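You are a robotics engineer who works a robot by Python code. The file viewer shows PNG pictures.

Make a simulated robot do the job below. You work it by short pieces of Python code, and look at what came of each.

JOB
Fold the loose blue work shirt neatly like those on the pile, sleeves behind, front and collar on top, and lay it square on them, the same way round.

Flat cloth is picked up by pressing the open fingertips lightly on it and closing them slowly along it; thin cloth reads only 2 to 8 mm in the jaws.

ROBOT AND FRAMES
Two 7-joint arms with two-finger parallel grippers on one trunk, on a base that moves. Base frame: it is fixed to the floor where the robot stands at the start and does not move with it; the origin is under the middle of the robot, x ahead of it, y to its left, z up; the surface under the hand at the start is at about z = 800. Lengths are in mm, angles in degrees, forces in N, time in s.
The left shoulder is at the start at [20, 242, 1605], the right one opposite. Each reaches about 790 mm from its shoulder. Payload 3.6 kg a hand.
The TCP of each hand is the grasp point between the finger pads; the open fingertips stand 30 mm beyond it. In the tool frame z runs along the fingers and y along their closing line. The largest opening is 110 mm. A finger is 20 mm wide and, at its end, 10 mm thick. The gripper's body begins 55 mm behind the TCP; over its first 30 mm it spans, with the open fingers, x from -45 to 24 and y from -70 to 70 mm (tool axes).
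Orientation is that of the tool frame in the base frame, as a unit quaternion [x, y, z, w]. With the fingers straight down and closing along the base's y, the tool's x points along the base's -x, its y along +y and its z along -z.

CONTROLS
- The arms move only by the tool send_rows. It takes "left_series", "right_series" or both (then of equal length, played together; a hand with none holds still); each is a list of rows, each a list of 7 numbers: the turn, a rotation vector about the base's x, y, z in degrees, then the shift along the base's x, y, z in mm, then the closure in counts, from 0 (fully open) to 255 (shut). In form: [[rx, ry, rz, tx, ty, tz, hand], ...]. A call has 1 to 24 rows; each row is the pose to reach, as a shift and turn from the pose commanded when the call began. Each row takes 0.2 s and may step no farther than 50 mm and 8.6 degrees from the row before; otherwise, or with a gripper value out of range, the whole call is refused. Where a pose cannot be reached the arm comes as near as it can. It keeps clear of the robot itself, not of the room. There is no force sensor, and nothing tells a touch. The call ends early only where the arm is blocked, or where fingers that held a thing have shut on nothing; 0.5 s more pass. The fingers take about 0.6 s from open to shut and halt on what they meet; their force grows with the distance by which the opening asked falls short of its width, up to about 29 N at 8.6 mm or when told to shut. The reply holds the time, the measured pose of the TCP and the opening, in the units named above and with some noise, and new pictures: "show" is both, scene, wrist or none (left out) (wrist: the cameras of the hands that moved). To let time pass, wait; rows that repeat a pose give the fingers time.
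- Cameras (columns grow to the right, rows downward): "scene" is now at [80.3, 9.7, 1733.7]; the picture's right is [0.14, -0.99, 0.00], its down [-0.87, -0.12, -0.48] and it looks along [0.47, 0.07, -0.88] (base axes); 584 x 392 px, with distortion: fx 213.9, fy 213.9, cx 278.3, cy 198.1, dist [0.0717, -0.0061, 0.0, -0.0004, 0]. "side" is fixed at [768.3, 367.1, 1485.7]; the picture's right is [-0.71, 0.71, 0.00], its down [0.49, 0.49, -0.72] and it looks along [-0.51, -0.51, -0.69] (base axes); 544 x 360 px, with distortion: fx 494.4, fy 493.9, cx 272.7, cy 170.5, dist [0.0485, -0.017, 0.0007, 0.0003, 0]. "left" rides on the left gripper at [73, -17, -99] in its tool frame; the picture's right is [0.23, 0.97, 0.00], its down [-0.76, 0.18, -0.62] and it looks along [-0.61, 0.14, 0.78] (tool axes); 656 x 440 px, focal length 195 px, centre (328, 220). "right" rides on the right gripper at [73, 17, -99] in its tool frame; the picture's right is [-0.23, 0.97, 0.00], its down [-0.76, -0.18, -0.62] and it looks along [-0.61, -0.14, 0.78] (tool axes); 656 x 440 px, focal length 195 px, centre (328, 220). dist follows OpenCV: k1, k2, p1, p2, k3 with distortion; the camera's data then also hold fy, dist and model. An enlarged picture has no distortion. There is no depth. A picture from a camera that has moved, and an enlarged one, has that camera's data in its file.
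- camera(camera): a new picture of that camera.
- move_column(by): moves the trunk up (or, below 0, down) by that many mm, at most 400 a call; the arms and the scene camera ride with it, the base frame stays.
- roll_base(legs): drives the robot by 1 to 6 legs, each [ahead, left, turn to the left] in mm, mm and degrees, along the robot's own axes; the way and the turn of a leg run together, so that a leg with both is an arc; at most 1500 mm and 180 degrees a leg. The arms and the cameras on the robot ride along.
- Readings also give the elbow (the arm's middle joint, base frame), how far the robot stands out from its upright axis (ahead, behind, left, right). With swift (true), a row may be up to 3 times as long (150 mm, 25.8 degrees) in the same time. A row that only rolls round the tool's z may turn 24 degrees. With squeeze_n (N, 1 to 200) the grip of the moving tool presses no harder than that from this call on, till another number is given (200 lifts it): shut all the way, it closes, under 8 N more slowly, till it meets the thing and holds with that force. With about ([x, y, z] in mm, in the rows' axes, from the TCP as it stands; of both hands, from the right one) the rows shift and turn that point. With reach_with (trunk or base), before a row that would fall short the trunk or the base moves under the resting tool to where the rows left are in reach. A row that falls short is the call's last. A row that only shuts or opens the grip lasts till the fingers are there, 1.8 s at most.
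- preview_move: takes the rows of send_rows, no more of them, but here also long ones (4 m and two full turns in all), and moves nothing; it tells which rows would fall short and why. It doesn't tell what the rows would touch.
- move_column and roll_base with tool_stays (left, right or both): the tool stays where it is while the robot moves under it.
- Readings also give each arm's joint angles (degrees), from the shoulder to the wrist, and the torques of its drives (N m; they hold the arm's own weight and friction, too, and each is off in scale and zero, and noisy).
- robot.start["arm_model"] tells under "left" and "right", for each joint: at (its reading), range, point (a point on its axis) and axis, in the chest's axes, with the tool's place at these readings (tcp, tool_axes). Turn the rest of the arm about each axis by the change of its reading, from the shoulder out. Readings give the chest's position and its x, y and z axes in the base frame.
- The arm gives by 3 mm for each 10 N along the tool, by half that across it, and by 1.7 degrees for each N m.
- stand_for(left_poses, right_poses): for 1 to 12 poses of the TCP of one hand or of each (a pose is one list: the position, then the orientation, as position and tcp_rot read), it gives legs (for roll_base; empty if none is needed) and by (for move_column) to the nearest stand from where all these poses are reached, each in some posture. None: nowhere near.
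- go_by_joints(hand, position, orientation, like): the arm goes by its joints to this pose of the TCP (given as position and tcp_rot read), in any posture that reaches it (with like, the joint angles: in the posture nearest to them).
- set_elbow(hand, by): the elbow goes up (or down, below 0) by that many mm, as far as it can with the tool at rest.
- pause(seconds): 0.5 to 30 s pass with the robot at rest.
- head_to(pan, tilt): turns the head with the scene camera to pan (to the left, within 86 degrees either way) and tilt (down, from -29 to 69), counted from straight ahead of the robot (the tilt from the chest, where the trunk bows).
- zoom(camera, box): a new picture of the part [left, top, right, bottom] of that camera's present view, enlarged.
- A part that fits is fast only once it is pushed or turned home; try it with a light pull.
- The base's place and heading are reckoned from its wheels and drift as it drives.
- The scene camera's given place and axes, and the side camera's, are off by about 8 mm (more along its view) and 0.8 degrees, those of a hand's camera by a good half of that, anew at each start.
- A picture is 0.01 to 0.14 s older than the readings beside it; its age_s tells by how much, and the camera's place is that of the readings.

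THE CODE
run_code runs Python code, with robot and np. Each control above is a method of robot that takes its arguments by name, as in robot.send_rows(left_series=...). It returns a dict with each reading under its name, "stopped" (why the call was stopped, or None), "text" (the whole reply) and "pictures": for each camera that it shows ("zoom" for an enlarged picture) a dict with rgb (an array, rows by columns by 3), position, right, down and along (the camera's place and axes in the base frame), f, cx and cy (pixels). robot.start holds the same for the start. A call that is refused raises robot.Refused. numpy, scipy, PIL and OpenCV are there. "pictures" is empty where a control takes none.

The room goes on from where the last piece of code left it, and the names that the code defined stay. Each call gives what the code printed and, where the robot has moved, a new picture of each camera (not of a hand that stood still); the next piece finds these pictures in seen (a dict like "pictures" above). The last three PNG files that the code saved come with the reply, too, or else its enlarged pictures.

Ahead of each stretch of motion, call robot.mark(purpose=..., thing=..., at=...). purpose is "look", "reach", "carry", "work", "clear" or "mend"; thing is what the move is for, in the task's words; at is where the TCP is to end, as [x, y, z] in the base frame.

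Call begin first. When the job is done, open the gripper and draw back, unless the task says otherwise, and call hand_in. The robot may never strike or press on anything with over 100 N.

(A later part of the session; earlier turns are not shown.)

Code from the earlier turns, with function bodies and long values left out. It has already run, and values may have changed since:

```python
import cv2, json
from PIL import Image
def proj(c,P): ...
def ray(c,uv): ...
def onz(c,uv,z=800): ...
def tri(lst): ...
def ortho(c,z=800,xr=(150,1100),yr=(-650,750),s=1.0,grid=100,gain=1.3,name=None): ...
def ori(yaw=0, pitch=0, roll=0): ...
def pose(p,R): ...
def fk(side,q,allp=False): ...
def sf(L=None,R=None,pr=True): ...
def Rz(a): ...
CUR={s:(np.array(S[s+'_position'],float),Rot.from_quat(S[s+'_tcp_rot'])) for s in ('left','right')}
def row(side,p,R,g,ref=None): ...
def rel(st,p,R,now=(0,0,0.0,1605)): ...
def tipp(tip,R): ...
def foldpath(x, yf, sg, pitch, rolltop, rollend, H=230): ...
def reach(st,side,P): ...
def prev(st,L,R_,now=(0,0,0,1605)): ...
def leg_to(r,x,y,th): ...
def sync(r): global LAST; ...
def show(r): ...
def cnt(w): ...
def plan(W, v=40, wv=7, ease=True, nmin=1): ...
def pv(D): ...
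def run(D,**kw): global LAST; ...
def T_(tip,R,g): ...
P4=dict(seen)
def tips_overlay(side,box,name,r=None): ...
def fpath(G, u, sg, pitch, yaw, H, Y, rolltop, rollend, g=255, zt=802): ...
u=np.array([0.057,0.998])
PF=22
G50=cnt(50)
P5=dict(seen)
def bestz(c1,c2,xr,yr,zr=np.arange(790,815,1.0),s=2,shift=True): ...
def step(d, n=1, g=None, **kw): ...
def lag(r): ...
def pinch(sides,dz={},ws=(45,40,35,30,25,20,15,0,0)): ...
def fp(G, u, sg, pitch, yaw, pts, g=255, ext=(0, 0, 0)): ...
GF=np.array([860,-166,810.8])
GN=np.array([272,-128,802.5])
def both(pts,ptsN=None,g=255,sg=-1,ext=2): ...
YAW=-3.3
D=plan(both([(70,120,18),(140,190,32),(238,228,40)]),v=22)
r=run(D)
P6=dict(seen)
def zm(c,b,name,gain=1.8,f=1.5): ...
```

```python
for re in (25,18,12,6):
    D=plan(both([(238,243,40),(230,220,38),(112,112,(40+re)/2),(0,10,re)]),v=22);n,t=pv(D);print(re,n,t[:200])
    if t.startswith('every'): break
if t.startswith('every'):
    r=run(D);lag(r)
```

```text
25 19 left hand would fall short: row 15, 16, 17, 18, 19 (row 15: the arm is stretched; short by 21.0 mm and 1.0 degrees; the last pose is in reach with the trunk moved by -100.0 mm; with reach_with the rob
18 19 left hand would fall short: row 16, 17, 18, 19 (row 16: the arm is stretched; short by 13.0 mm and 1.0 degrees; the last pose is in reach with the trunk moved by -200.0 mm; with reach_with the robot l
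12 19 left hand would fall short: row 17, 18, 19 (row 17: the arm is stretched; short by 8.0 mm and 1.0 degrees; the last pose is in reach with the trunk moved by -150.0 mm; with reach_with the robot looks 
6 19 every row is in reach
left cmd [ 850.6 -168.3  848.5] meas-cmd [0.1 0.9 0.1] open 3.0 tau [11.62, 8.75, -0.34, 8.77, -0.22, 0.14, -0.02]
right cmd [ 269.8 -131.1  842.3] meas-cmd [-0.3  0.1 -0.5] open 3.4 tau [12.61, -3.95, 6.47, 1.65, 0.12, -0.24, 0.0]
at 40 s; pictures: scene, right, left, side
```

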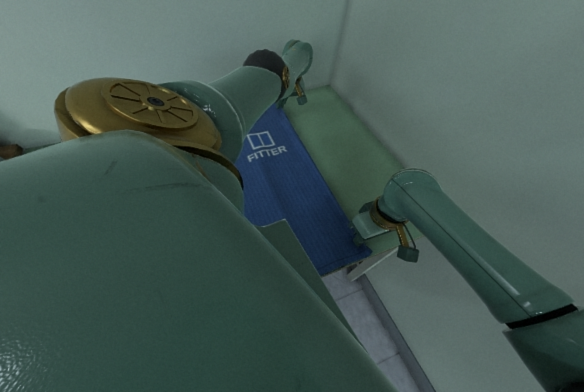

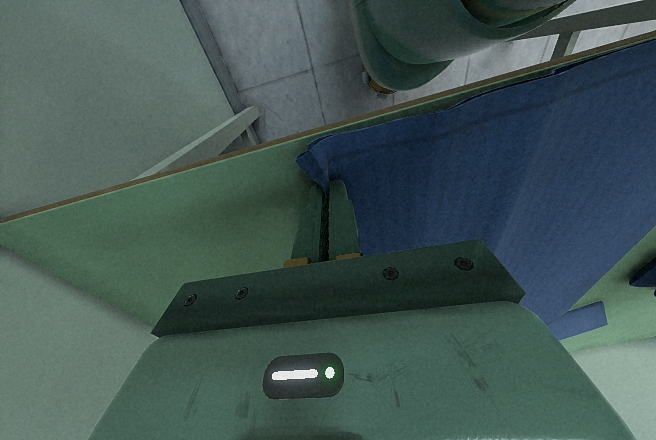

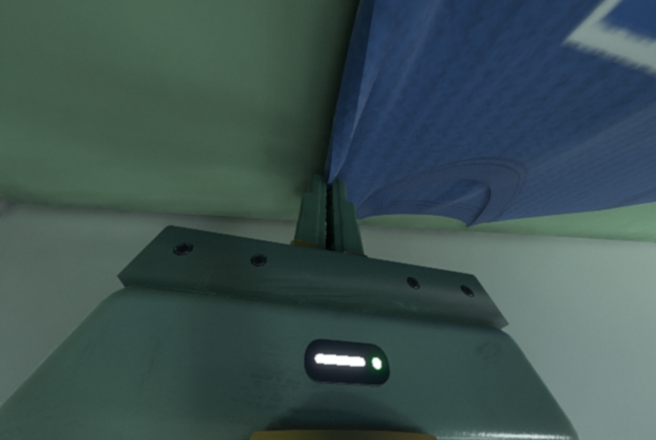

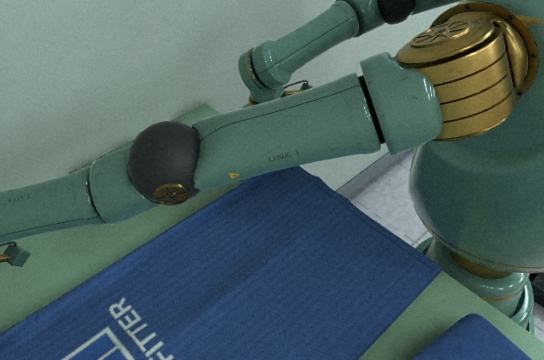

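```python
robot.mark(purpose='clear',thing='right fold of the shirt',at=[275,-90,960])
D={s:[(CUR[s][0],CUR[s][1],cnt(24))] for s in ('left','right')}
r=run(D)
W=both([(-4,24,4)],g=cnt(30))
W2=both([(-2,60,2),(25,130,0)],g=cnt(46))
W={s:W[s]+W2[s] for s in W}
D=plan(W,v=25);print(pv(D))
r=run(D);lag(r)
```

```text
(7, 'every row is in reach')
left cmd [ 852.2 -140.4  968.6] meas-cmd [ 0.7  0.5 -0.4] open 46.0 tau [10.88, 9.12, -1.78, 8.93, -0.27, 0.03, 0.07]
right cmd [ 271.4 -103.   962.5] meas-cmd [-0.8 -0.4 -0.3] open 46.7 tau [11.73, -2.2, 8.42, 0.65, 0.17, -0.11, -0.1]
at 43 s; pictures: scene, right, left, side
```

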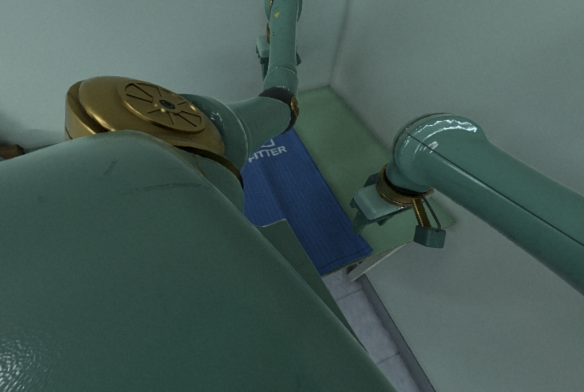

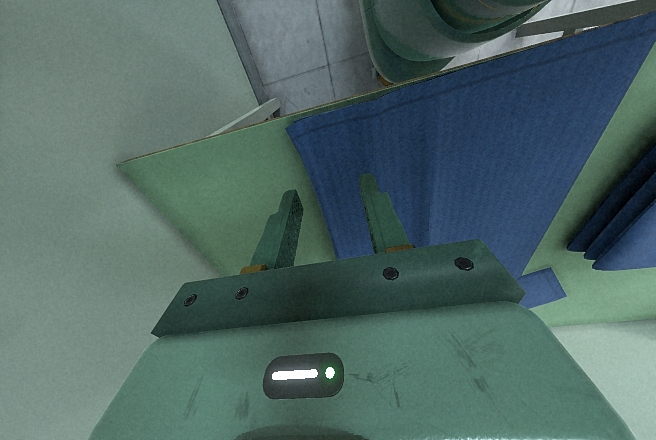

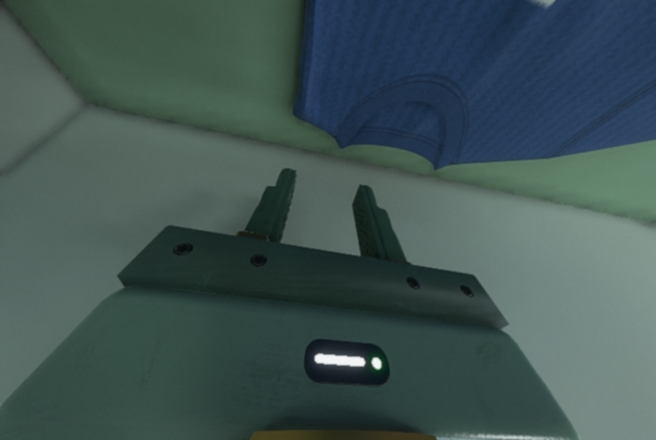

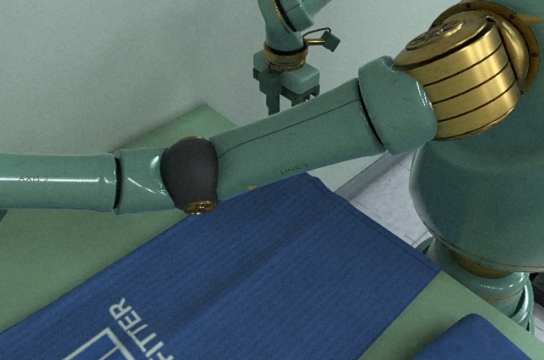

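```python
P7=dict(seen)
ortho(P7['left'],z=806,xr=(720,980),yr=(-260,280),s=2,grid=50,name='o1.png',gain=1.6)
ortho(P7['right'],z=805,xr=(190,800),yr=(-250,400),s=1.6,grid=50,name='o2.png',gain=1.6)
ortho(P7['side'],z=805,xr=(190,800),yr=(-250,400),s=1.6,grid=50,name='o3.png',gain=1.8)
```

```text
at 43 s; pictures: o1.png, o2.png, o3.png
```

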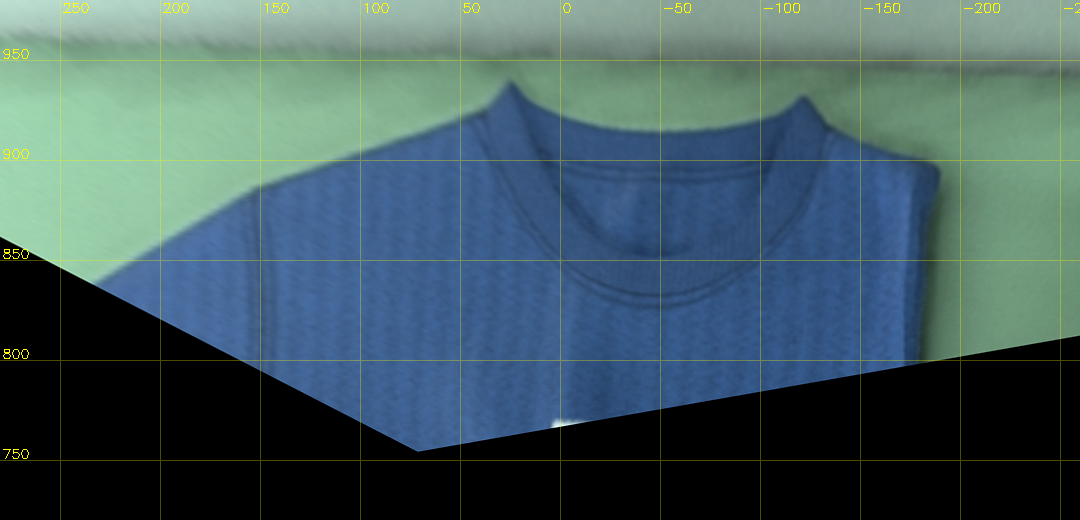

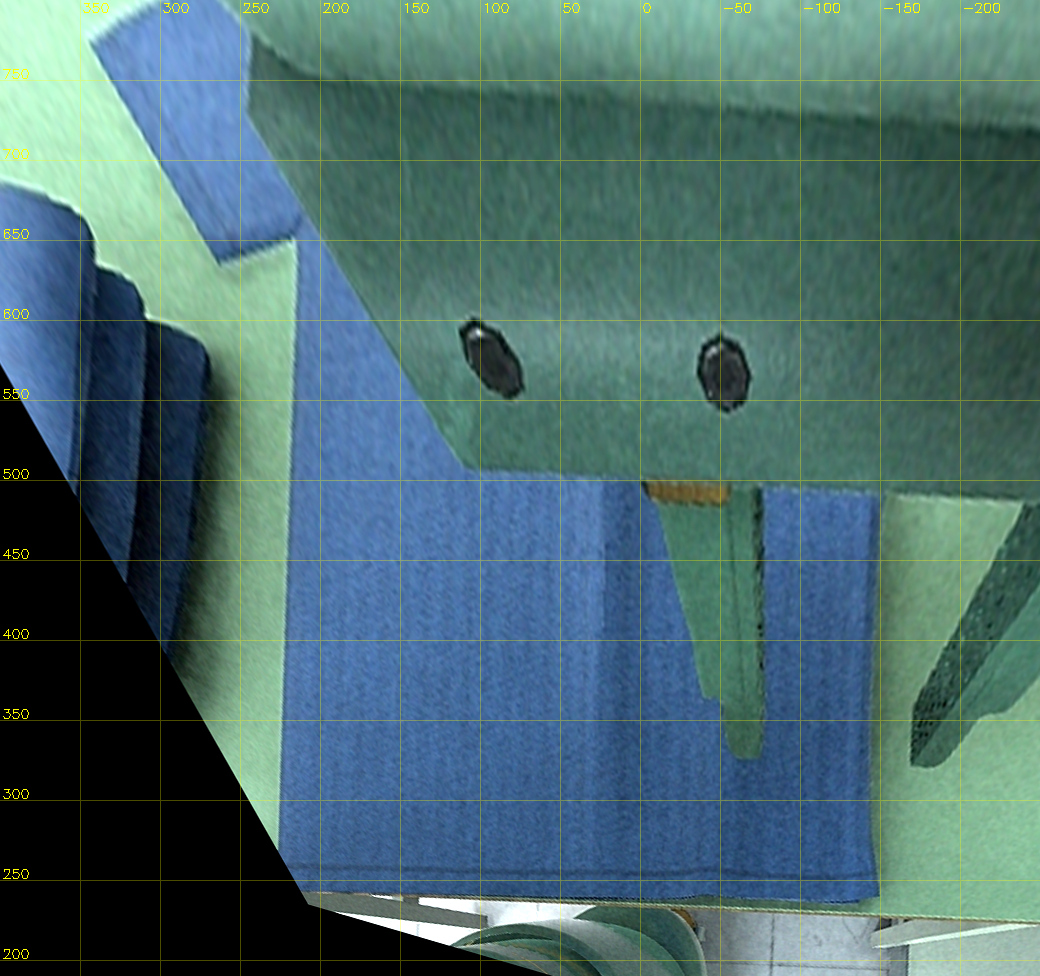

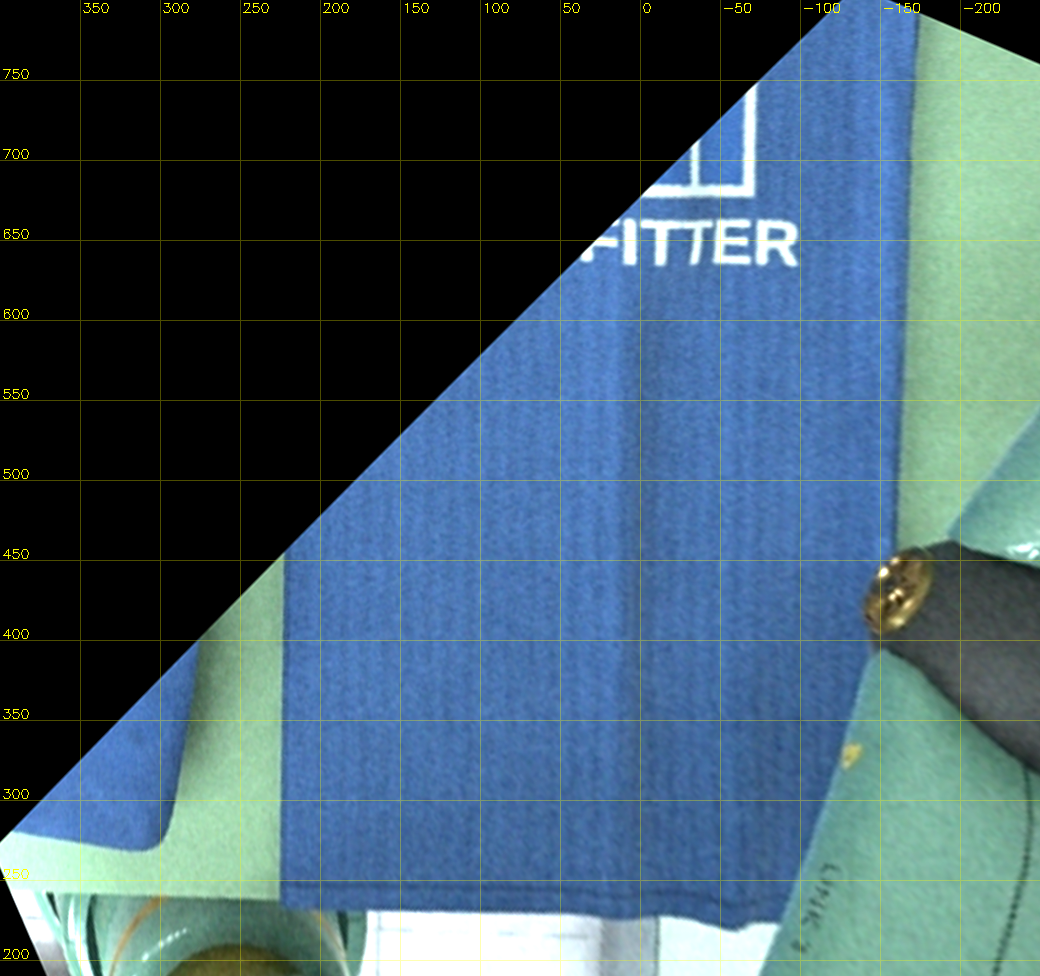

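```python
u=np.array([-0.055,-0.998]);YAW=-3.2
for PF in (22,12):
  for dy in (90,120,150,180):
    GF=np.array([858-8,90-dy,810]);GN=np.array([274-8,120-dy,802.5])
    W=both([(0,60,0),(0,-4,0),(22,-4,0),(52,55,6),(110,120,18),(192,190,32),(272,240,40),(134,112,32),(16,10,25)],sg=1)
    t=robot.preview_move(left_series=[row('left',*a) for a in W['left']],right_series=[row('right',*a) for a in W['right']])['text']
    print(PF,dy,t[:170].replace('\n',' | '))
```

```text
22 90 right hand would fall short: row 9 (row 9: the arm would meet the robot's body; short by 54.0 mm and 3.0 degrees; the last pose is in reach with the trunk moved by 50.0 m
22 120 every row is in reach
22 150 every row is in reach
22 180 every row is in reach
12 90 right hand would fall short: row 9 (row 9: the arm would meet the robot's body; short by 54.0 mm and 3.0 degrees; the last pose is in reach with the trunk moved by 50.0 m
12 120 every row is in reach
12 150 every row is in reach
12 180 left hand would fall short: row 7 (row 7: the arm is stretched; short by 40.0 mm and 3.0 degrees; another posture of the arm reaches the last pose; with reach_with the ro
at 43 s; pictures: scene, side
```

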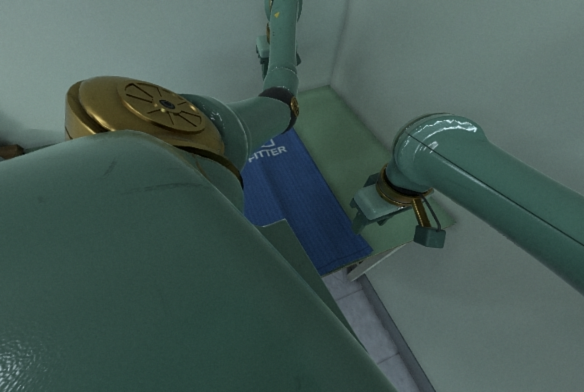

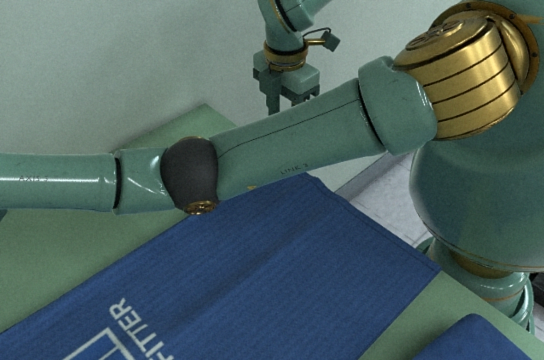

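```python
z=zm('right',[330,0,656,130],'z0.png',1.6,1.6)
print(onz(P7['right'],(517,35),0).round(),onz(P7['right'],(516,28),0).round(),onz(P4['right'],(522,31),0).round(),'right leg',onz(P7['right'],(276,101),0).round())
ortho(P7['right'],z=0,xr=(-200,700),yr=(-500,1000),s=0.7,grid=100,name='o1.png',gain=1.4)
ortho(P5['right'],z=0,xr=(-200,700),yr=(-500,1000),s=0.7,grid=100,name='o2.png',gain=1.4)
```

```text
[314. 661.   0.] [290. 652.   0.] [301. 655.   0.] right leg [ 252. -352.    0.]
at 43 s; pictures: z0.png, o1.png, o2.png
```

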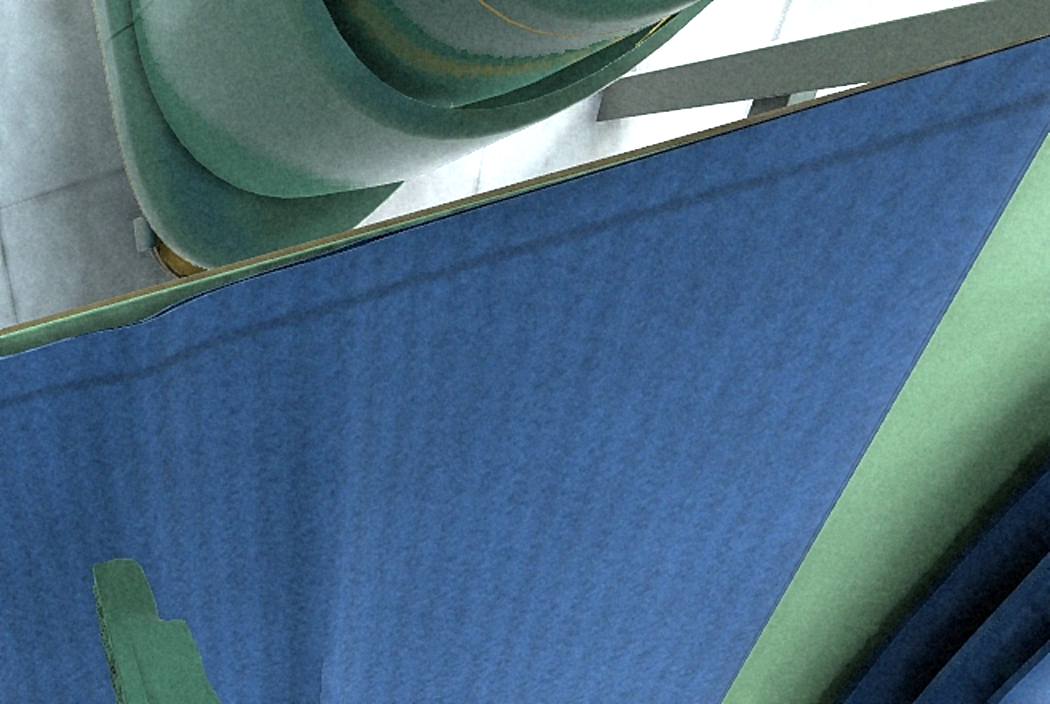

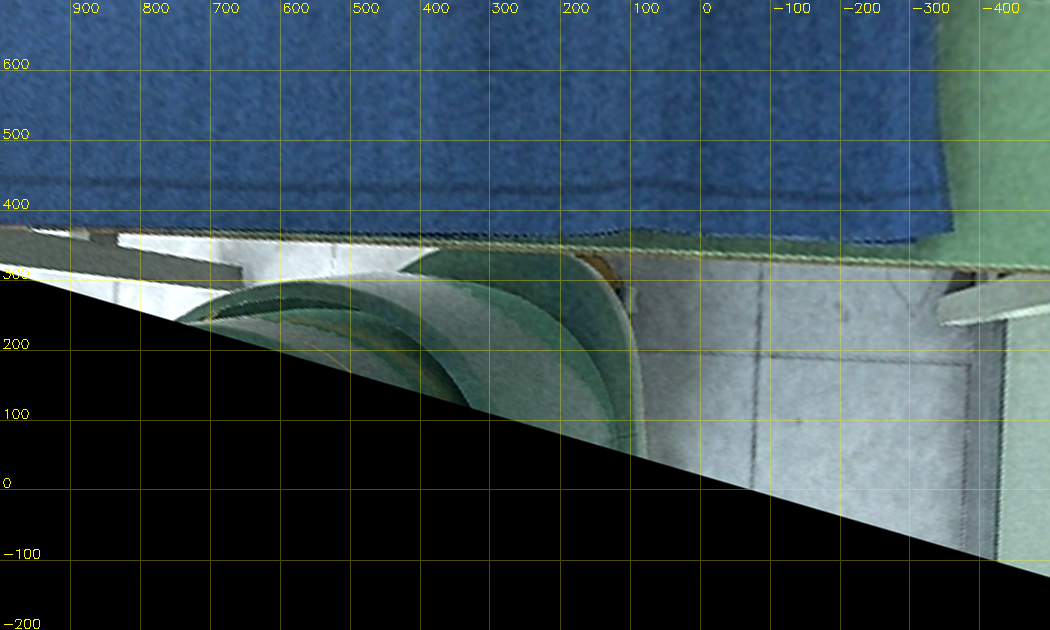

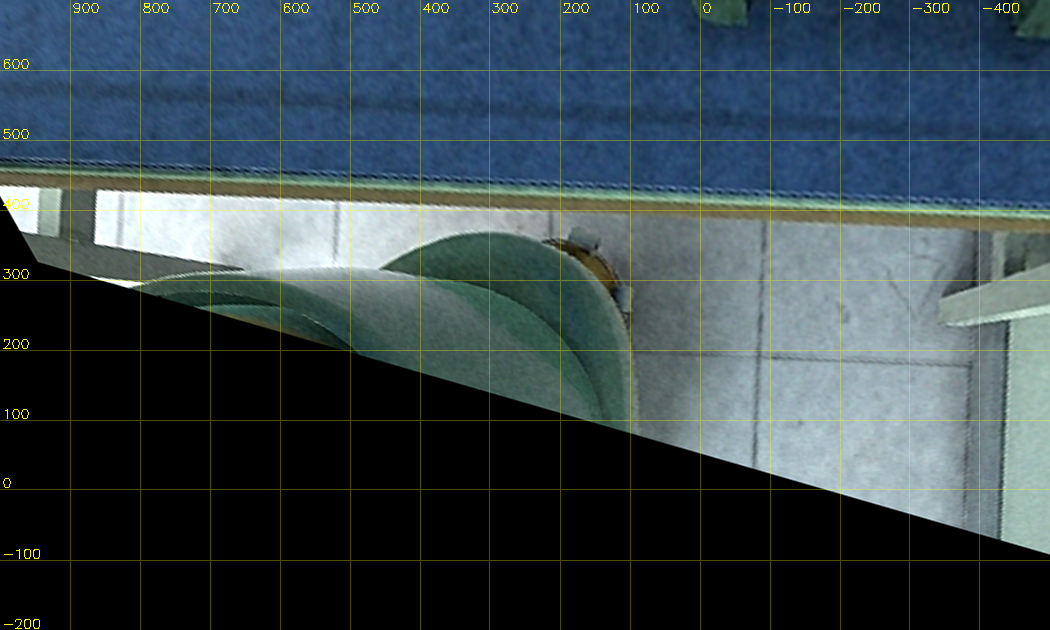

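```python
robot.mark(purpose='reach',thing='loose blue work shirt, both ends of the left fold line',at=[274,120,832])
r=robot.roll_base(legs=[leg_to(LAST,102,392,-86.3)]);sync(r);print(r['robot x, y, heading'],r['stopped'])
P8={k:robot.camera(camera=k)['pictures'][k] for k in ('left','right')}
PF=18
RF=Rz(YAW)*ori(0,PF);RN=ori(YAW,0)
D=plan({'left':[T_([858,90,870],RF,G50)],'right':[T_([274,120,862],RN,G50)]},v=30);n,t=pv(D);print(n,t)
if t.startswith('every') and not r['stopped']:
    r=run(D);show(r)
```

```text
[99.2, 387.0, -86.6] None
5 every row is in reach
stopped: None t 45.5 base [99.2, 386.8, -86.6] chest [104.8, 337.2, 1200.5]
left [848.8, 92.6, 898.9] [0.029, 0.987, -0.008, 0.157] open 49.0 elbow [521.1, 167.0, 996.9] 
   q [46.1, 26.8, 63.8, 73.9, 10.4, -115.1, 46.2] tau [8.63, 13.14, -2.27, 8.23, -0.15, 0.0, 0.06]
right [274.2, 121.8, 892.6] [0.03, 1.0, -0.003, 0.0] open 49.8 elbow [0.9, 33.0, 1117.0] 
   q [82.6, -17.2, -100.4, 91.2, 106.8, -102.2, 59.2] tau [9.66, -2.35, 8.24, 1.35, 0.16, -0.06, -0.07]
at 46 s; pictures: scene, right, left, side
```

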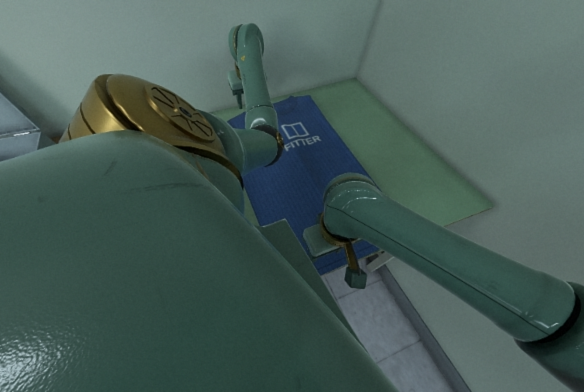

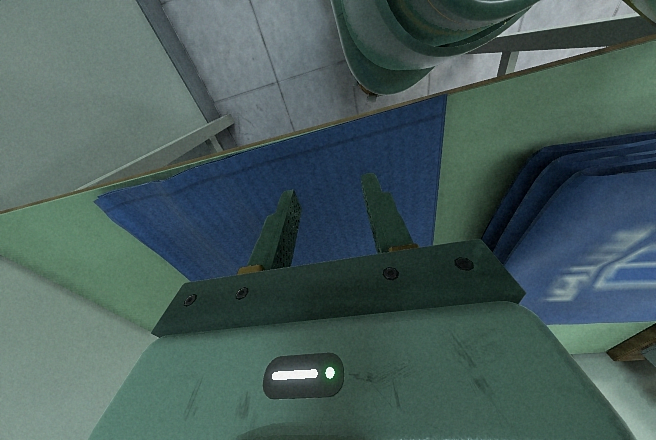

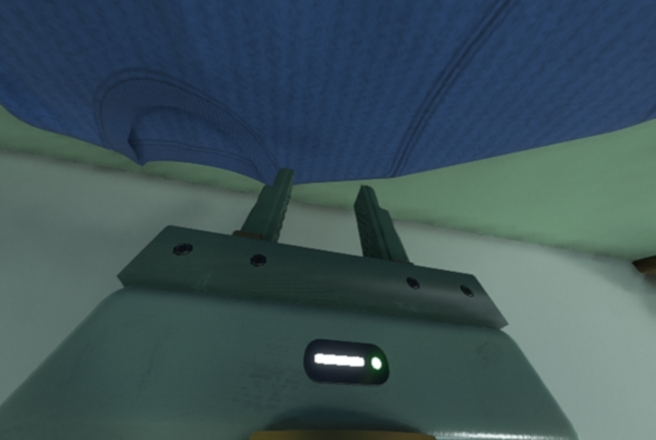

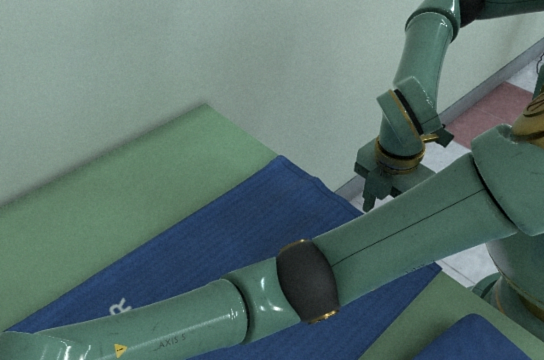

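```python
P9=dict(seen)
ortho(P9['left'],z=804,xr=(720,980),yr=(-240,360),s=2,grid=50,name='o1.png',gain=1.6)
ortho(P9['right'],z=803,xr=(190,480),yr=(-220,380),s=2,grid=50,name='o2.png',gain=1.6)
ortho(P8['left'],z=804,xr=(720,980),yr=(-240,360),s=2,grid=50,name='o3.png',gain=1.6)
```

```text
at 46 s; pictures: o1.png, o2.png, o3.png
```

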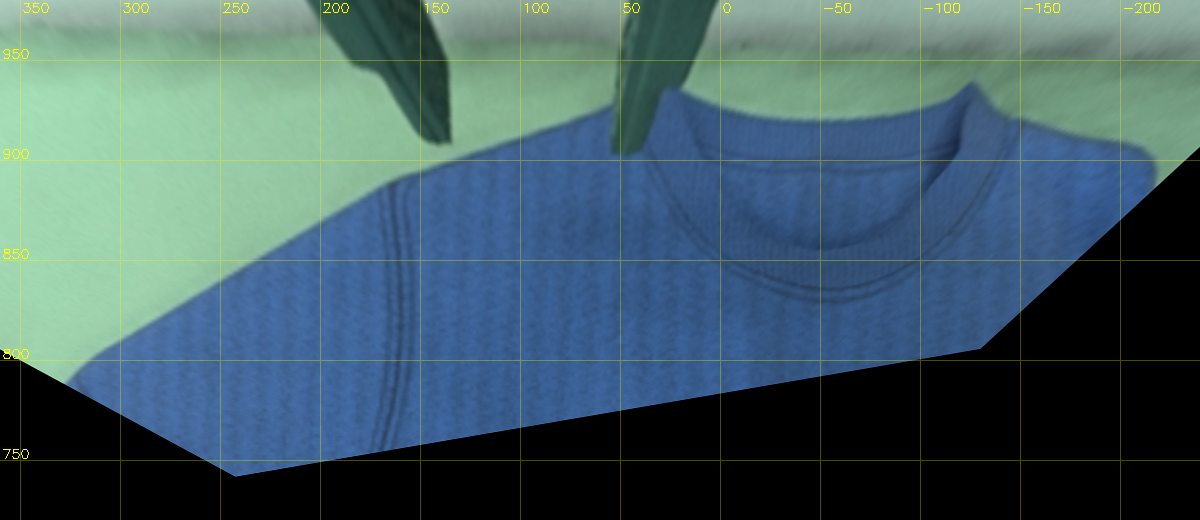

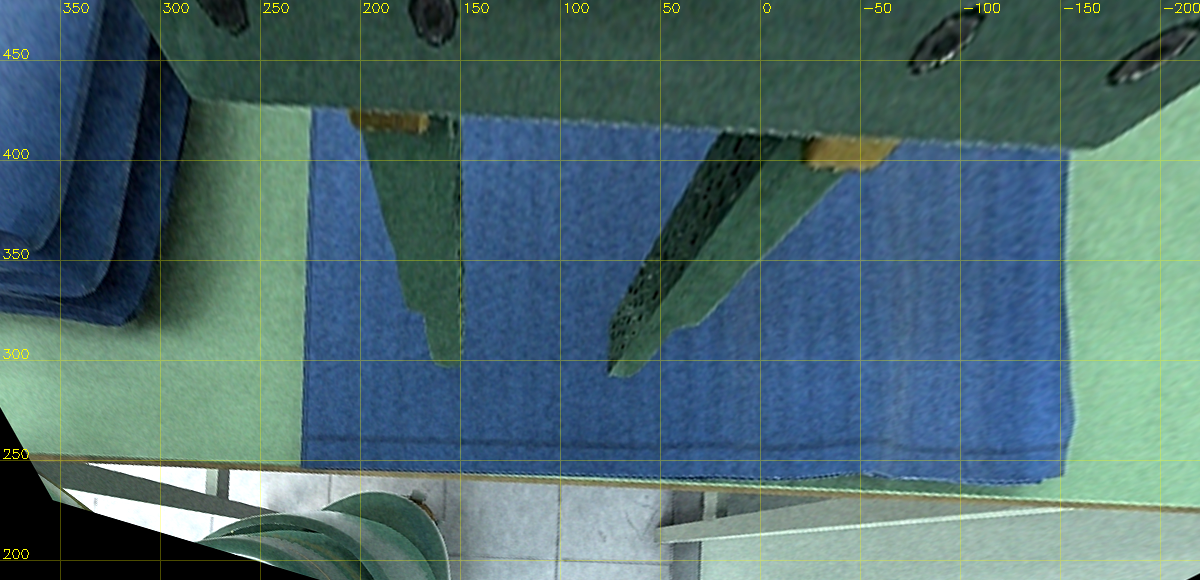

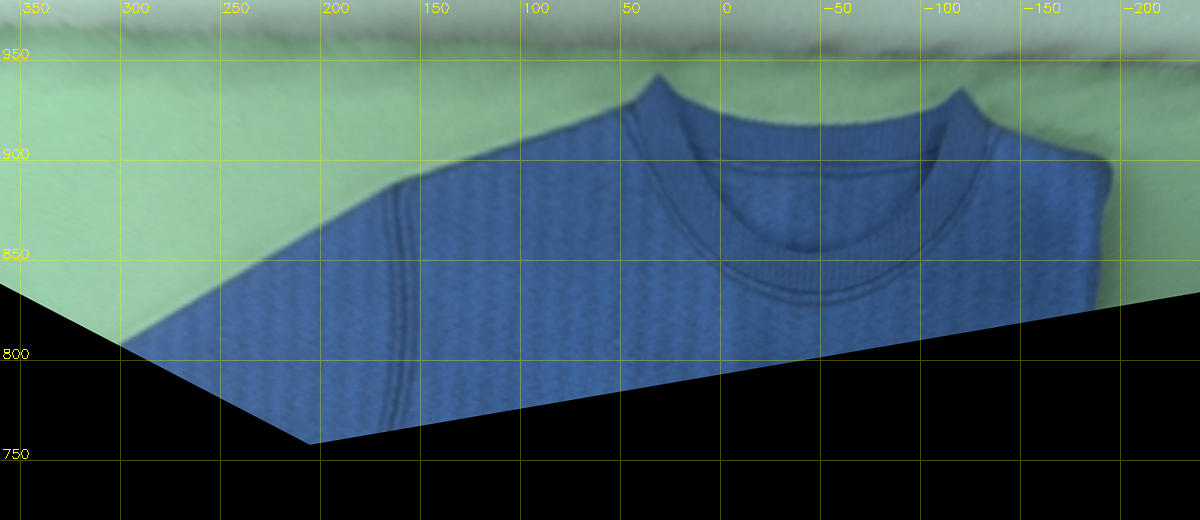

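```python
D=plan({'left':[T_([860,94,822],RF,G50),T_([860,94,807],RF,G50)],'right':[T_([282,121,814],RN,G50),T_([282,121,799],RN,G50)]},v=16);n,t=pv(D);print(n,t)
r=run(D);lag(r)
```

```text
5 every row is in reach
left cmd [850.7  94.5 835.5] meas-cmd [-0.5  1.7  3.9] open 49.0 tau [5.87, 10.71, -1.21, 5.79, -0.07, -0.37, -0.12]
right cmd [282. 121. 829.] meas-cmd [-0.1  2.2  3.4] open 49.4 tau [7.58, -3.21, 4.54, 1.58, 0.48, -0.06, -0.14]
at 47 s; pictures: scene, right, left, side
```

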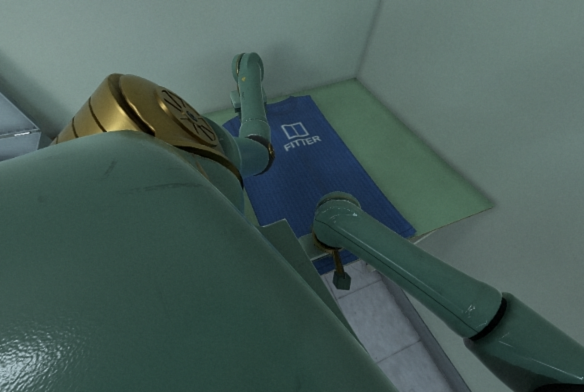

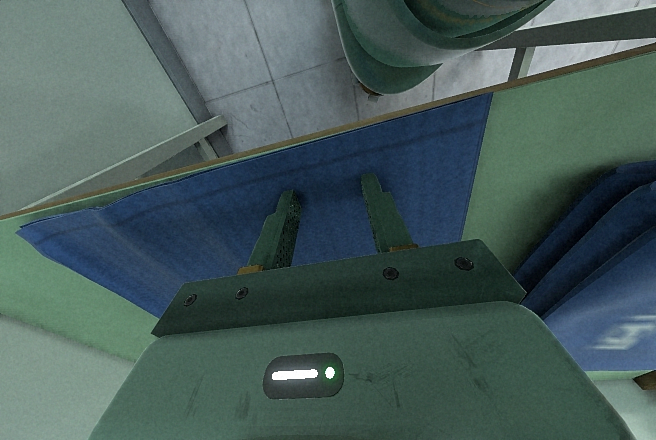

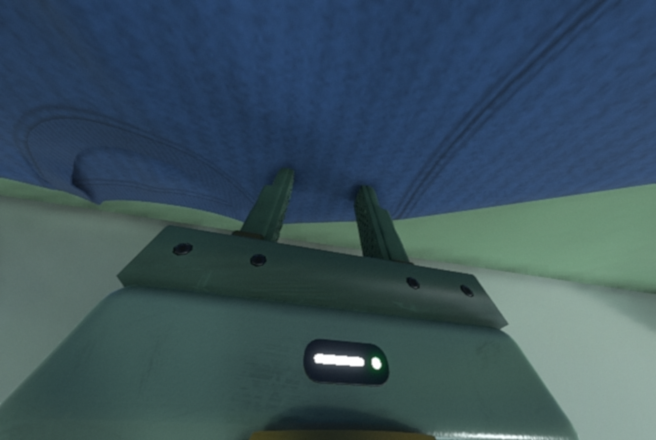

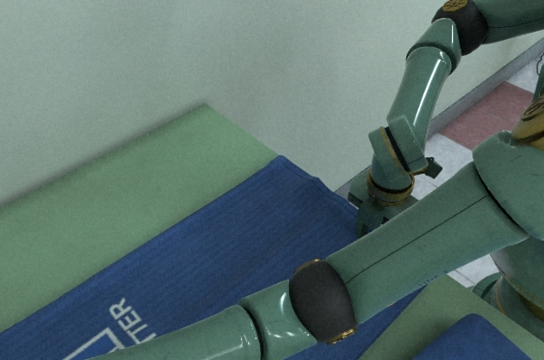

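```python
U3=np.array([u[0],u[1],0])
ws=list(np.arange(46.5,13,-3.3))
D={s:[(CUR[s][0]+U3*(50-w)/2+[0,0,-0.7],CUR[s][1],cnt(w)) for w in ws]+[(CUR[s][0]+U3*22+[0,0,-0.7],CUR[s][1],255)]*2 for s in ('left','right')}
r=run(D);lag(r);print(r['time'])
z=zm('right',[230,90,430,224],'z0.png',1.8,1);z=zm('left',[230,130,430,264],'z1.png',1.8,1)
```

```text
left cmd [849.5  72.6 834.8] meas-cmd [-0.2  3.9  4.6] open 4.9 tau [7.37, 8.86, -1.21, 6.04, 0.72, 0.17, 0.05]
right cmd [280.8  99.  828.3] meas-cmd [0.1 3.1 4.2] open 4.9 tau [8.76, -2.63, 5.27, 0.1, -0.33, -0.49, -0.07]
49.7
at 50 s; pictures: scene, right, left, side, z0.png, z1.png
```

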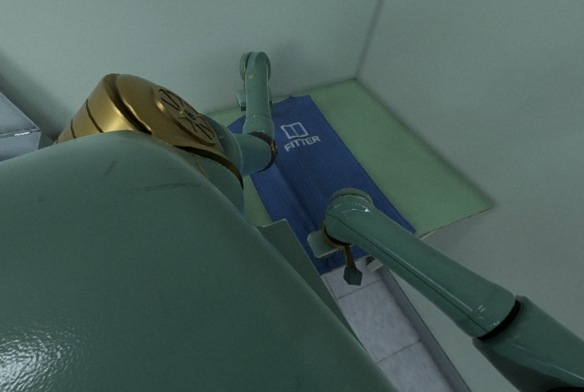

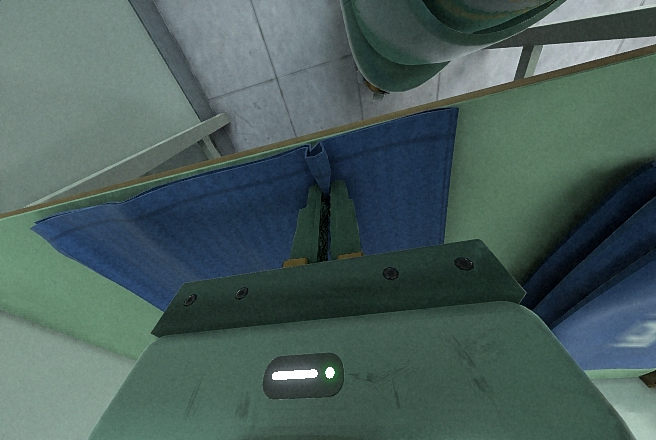

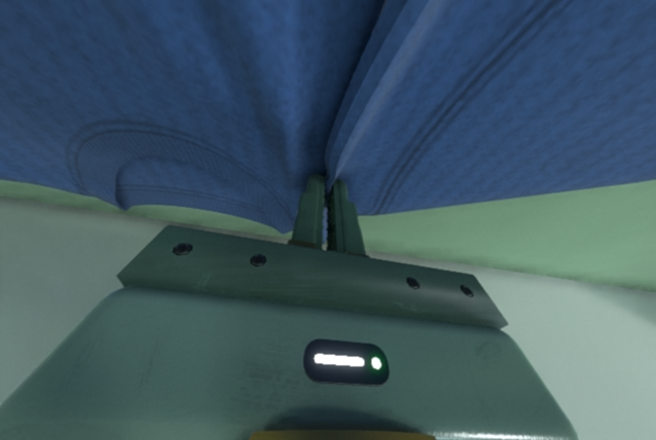

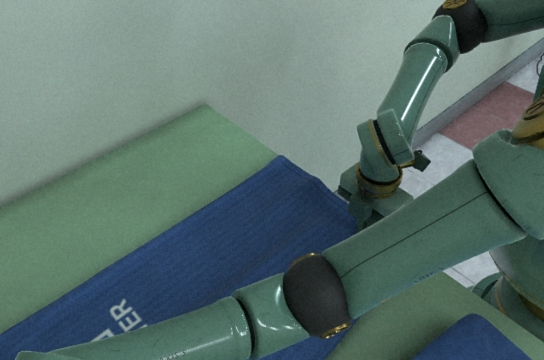

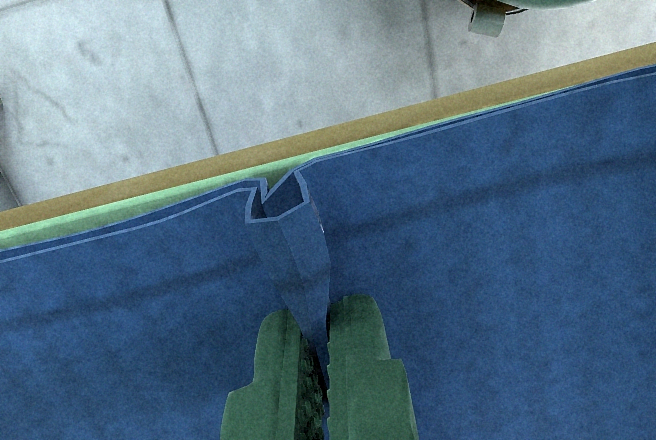

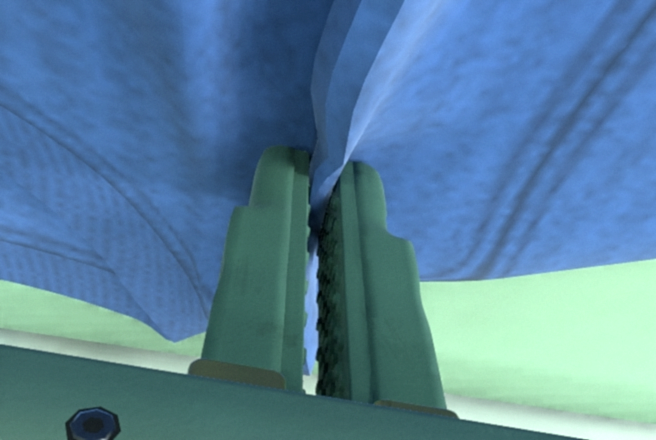

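```python
GF=np.array([858.8,74,810.8]);GN=np.array([280.8,101,802.5])
robot.mark(purpose='work',thing='fold the left side and sleeve behind the shirt',at=[267,-125,1065])
D=plan(both([(4,12,0),(30,55,6),(86,120,18),(165,190,30),(242,238,36)],sg=1),v=22);n,t=pv(D);print(n,t)
if t.startswith('every'):
    r=run(D);show(r)
```

```text
19 every row is in reach
stopped: None t 54.6 base [99.2, 386.8, -86.6] chest [104.5, 337.2, 1201.2]
left [838.6, -148.8, 1072.8] [-0.022, 0.94, -0.309, 0.14] open 4.9 elbow [542.0, 94.9, 1138.9] 
   q [80.0, 31.2, 49.0, 45.7, 11.8, -94.5, 58.1] tau [12.55, 5.1, -2.23, 8.16, 0.52, 0.51, 0.05]
right [266.5, -121.3, 1065.9] [0.025, 0.951, -0.309, -0.008] open 4.2 elbow [-16.1, 15.1, 1224.1] 
   q [102.8, -13.6, -91.6, 74.1, 95.8, -111.4, 40.3] tau [14.13, 0.91, 7.84, -0.52, -0.42, -0.6, -0.05]
at 55 s; pictures: scene, right, left, side
```

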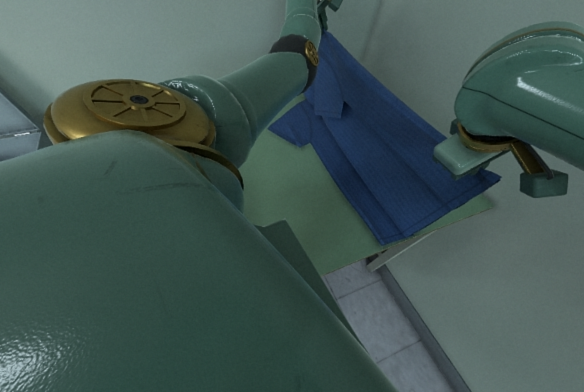

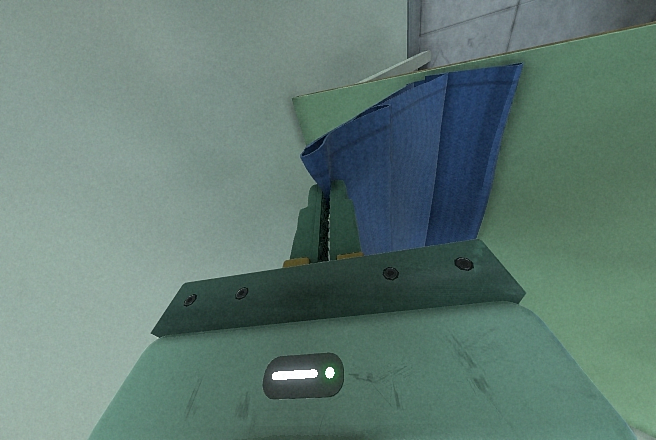

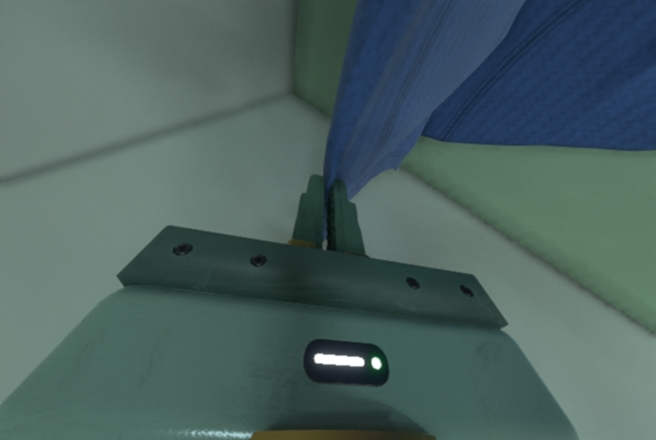

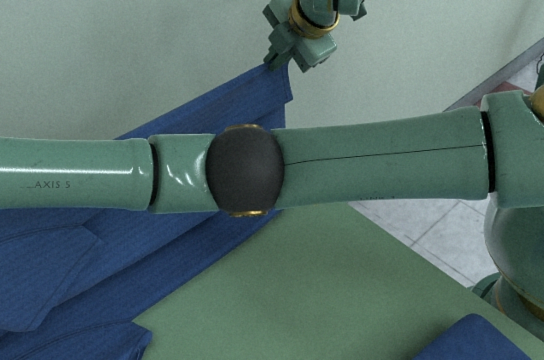

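```python
P10=dict(seen)
za=zm('scene',[255,30,405,170],'z0.png',2.4,1.8);zb=zm('side',[0,180,270,360],'z1.png',2.0,1.8)
ortho(P10['scene'],z=803,xr=(190,980),yr=(-300,200),s=1.2,grid=50,name='o1.png',gain=2)
```

```text
at 55 s; pictures: z0.png, z1.png, o1.png
```

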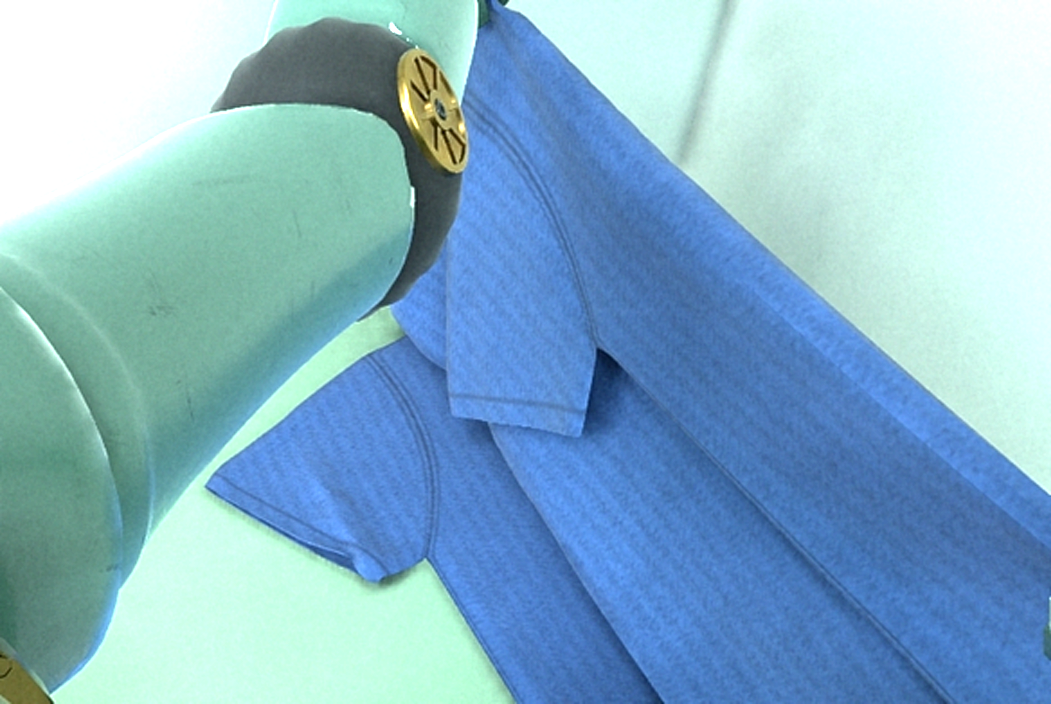

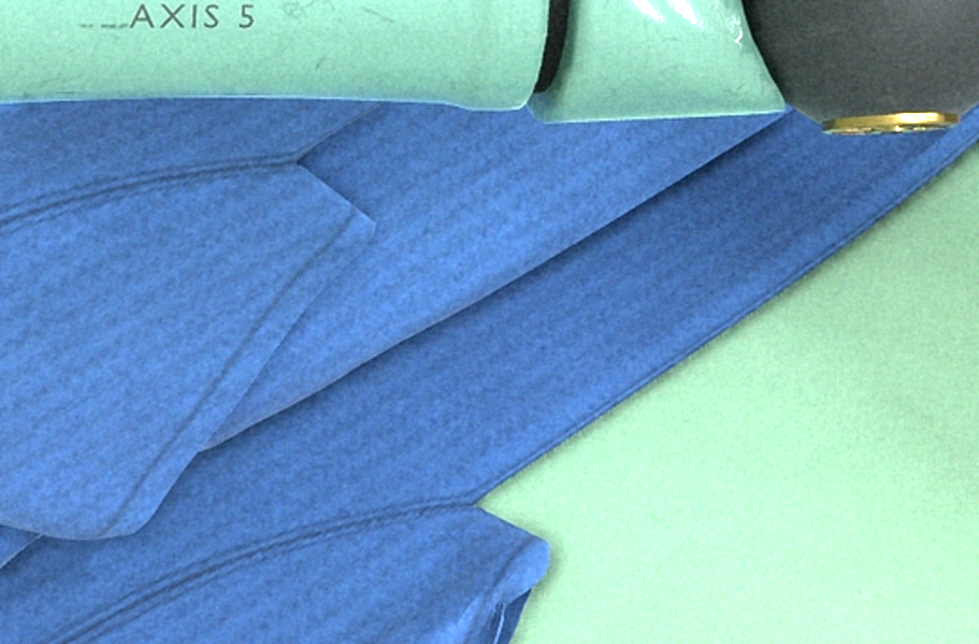

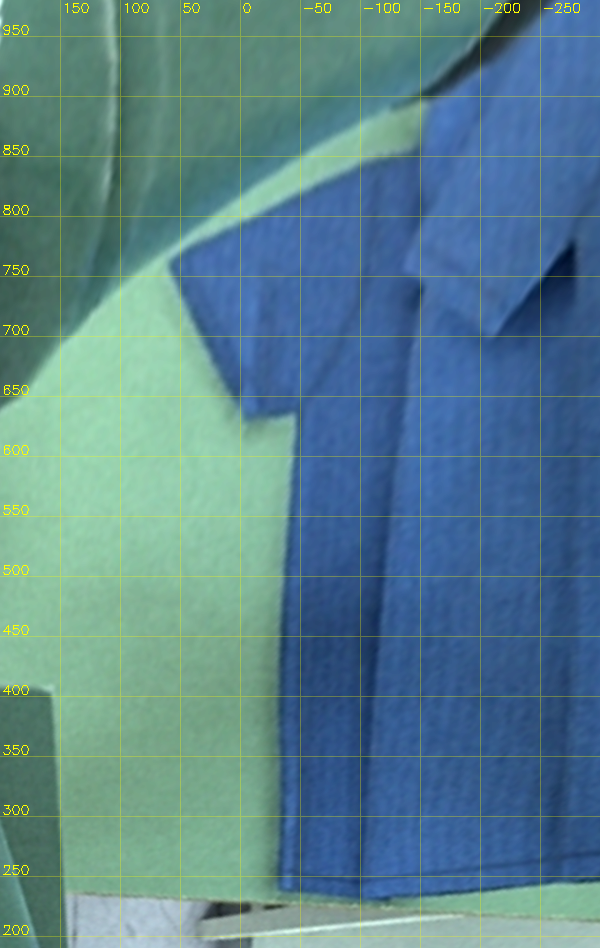

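```python
def T2(a,b): 
    p,e=tri([(za,(a[0]/1.8,a[1]/1.8)),(zb,(b[0]/1.8,b[1]/1.8))]);return p.round(),e
print('R armpit',T2((427,558),(478,503)));print('R corner',T2((378,580),(548,545)))
print('L armpit',T2((597,347),(300,163)));print('L corner',T2((580,435),(375,222)));print('L tip',T2((452,415),(135,533)))
zc=zm('scene',[305,95,350,130],'z0.png',2.4,1.5);zd=zm('side',[0,280,100,350],'z1.png',2.2,1.5)
```

```text
R armpit (array([644., -57., 793.]), [3.0, 3.0])
R corner (array([635., -16., 798.]), [4.1, 4.1])
L armpit (array([ 636., -148.,  932.]), [4.7, 4.7])
L corner (array([ 619., -138.,  886.]), [5.3, 5.3])
L tip (array([ 754., -137.,  806.]), [3.4, 3.4])
at 55 s; pictures: z0.png, z1.png
```

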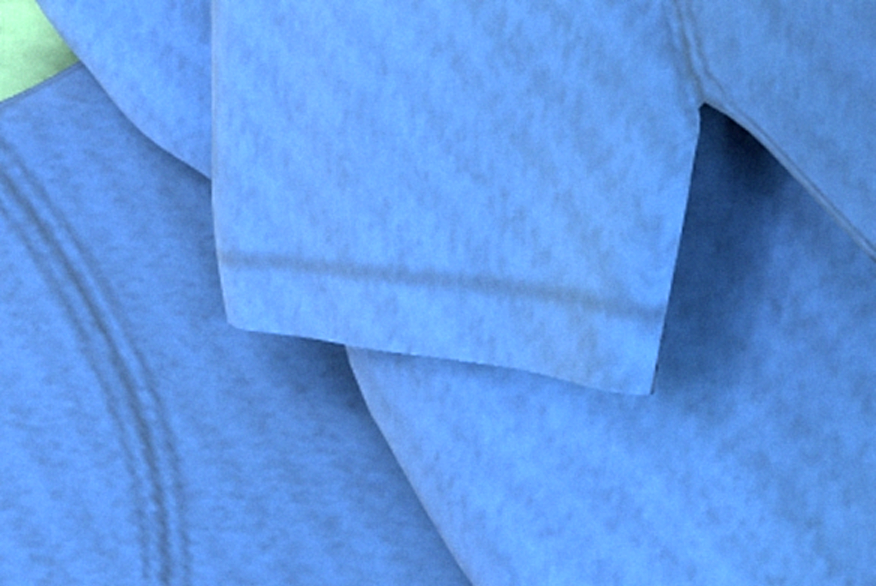

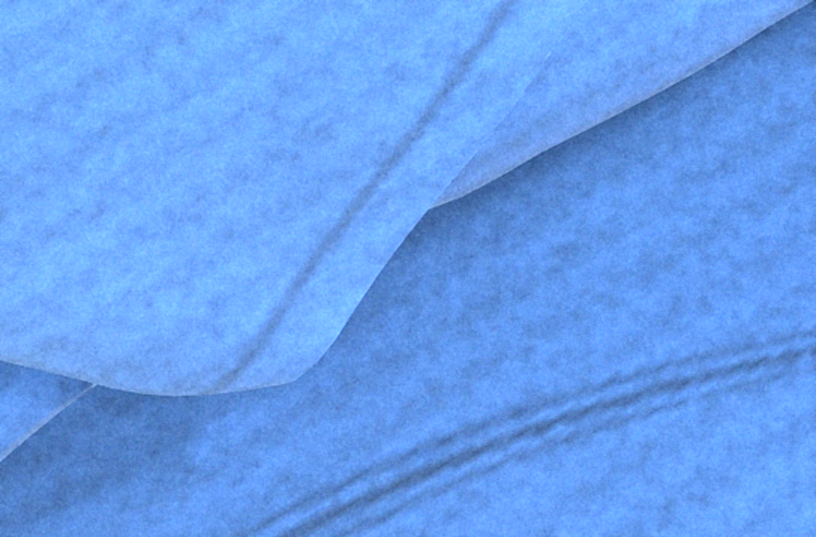

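```python
for re in (25,18,10):
    D=plan(both([(226,226,35),(110,114,(36+re)/2),(-3,11,re)],sg=1),v=22);n,t=pv(D);print(re,n,t[:200])
    if t.startswith('every'): break
if t.startswith('every'):
    r=run(D);show(r)
```

```text
25 18 every row is in reach
stopped: None t 59.3 base [99.2, 386.8, -86.6] chest [104.4, 337.3, 1200.7]
left [851.5, 91.7, 848.9] [-0.009, 0.964, -0.221, 0.148] open 4.9 elbow [511.1, 192.3, 971.0] 
   q [40.0, 24.4, 78.6, 74.8, 28.7, -102.2, 35.9] tau [6.98, 13.35, -2.26, 9.23, 0.3, 0.28, 0.08]
right [278.6, 118.9, 841.7] [0.028, 0.976, -0.218, -0.005] open 4.2 elbow [18.9, 82.0, 1038.8] 
   q [64.6, -21.7, -105.4, 89.1, 82.5, -126.3, 75.2] tau [7.98, -6.68, 7.1, 3.13, -0.04, -0.49, 0.0]
at 59 s; pictures: scene, right, left, side
```

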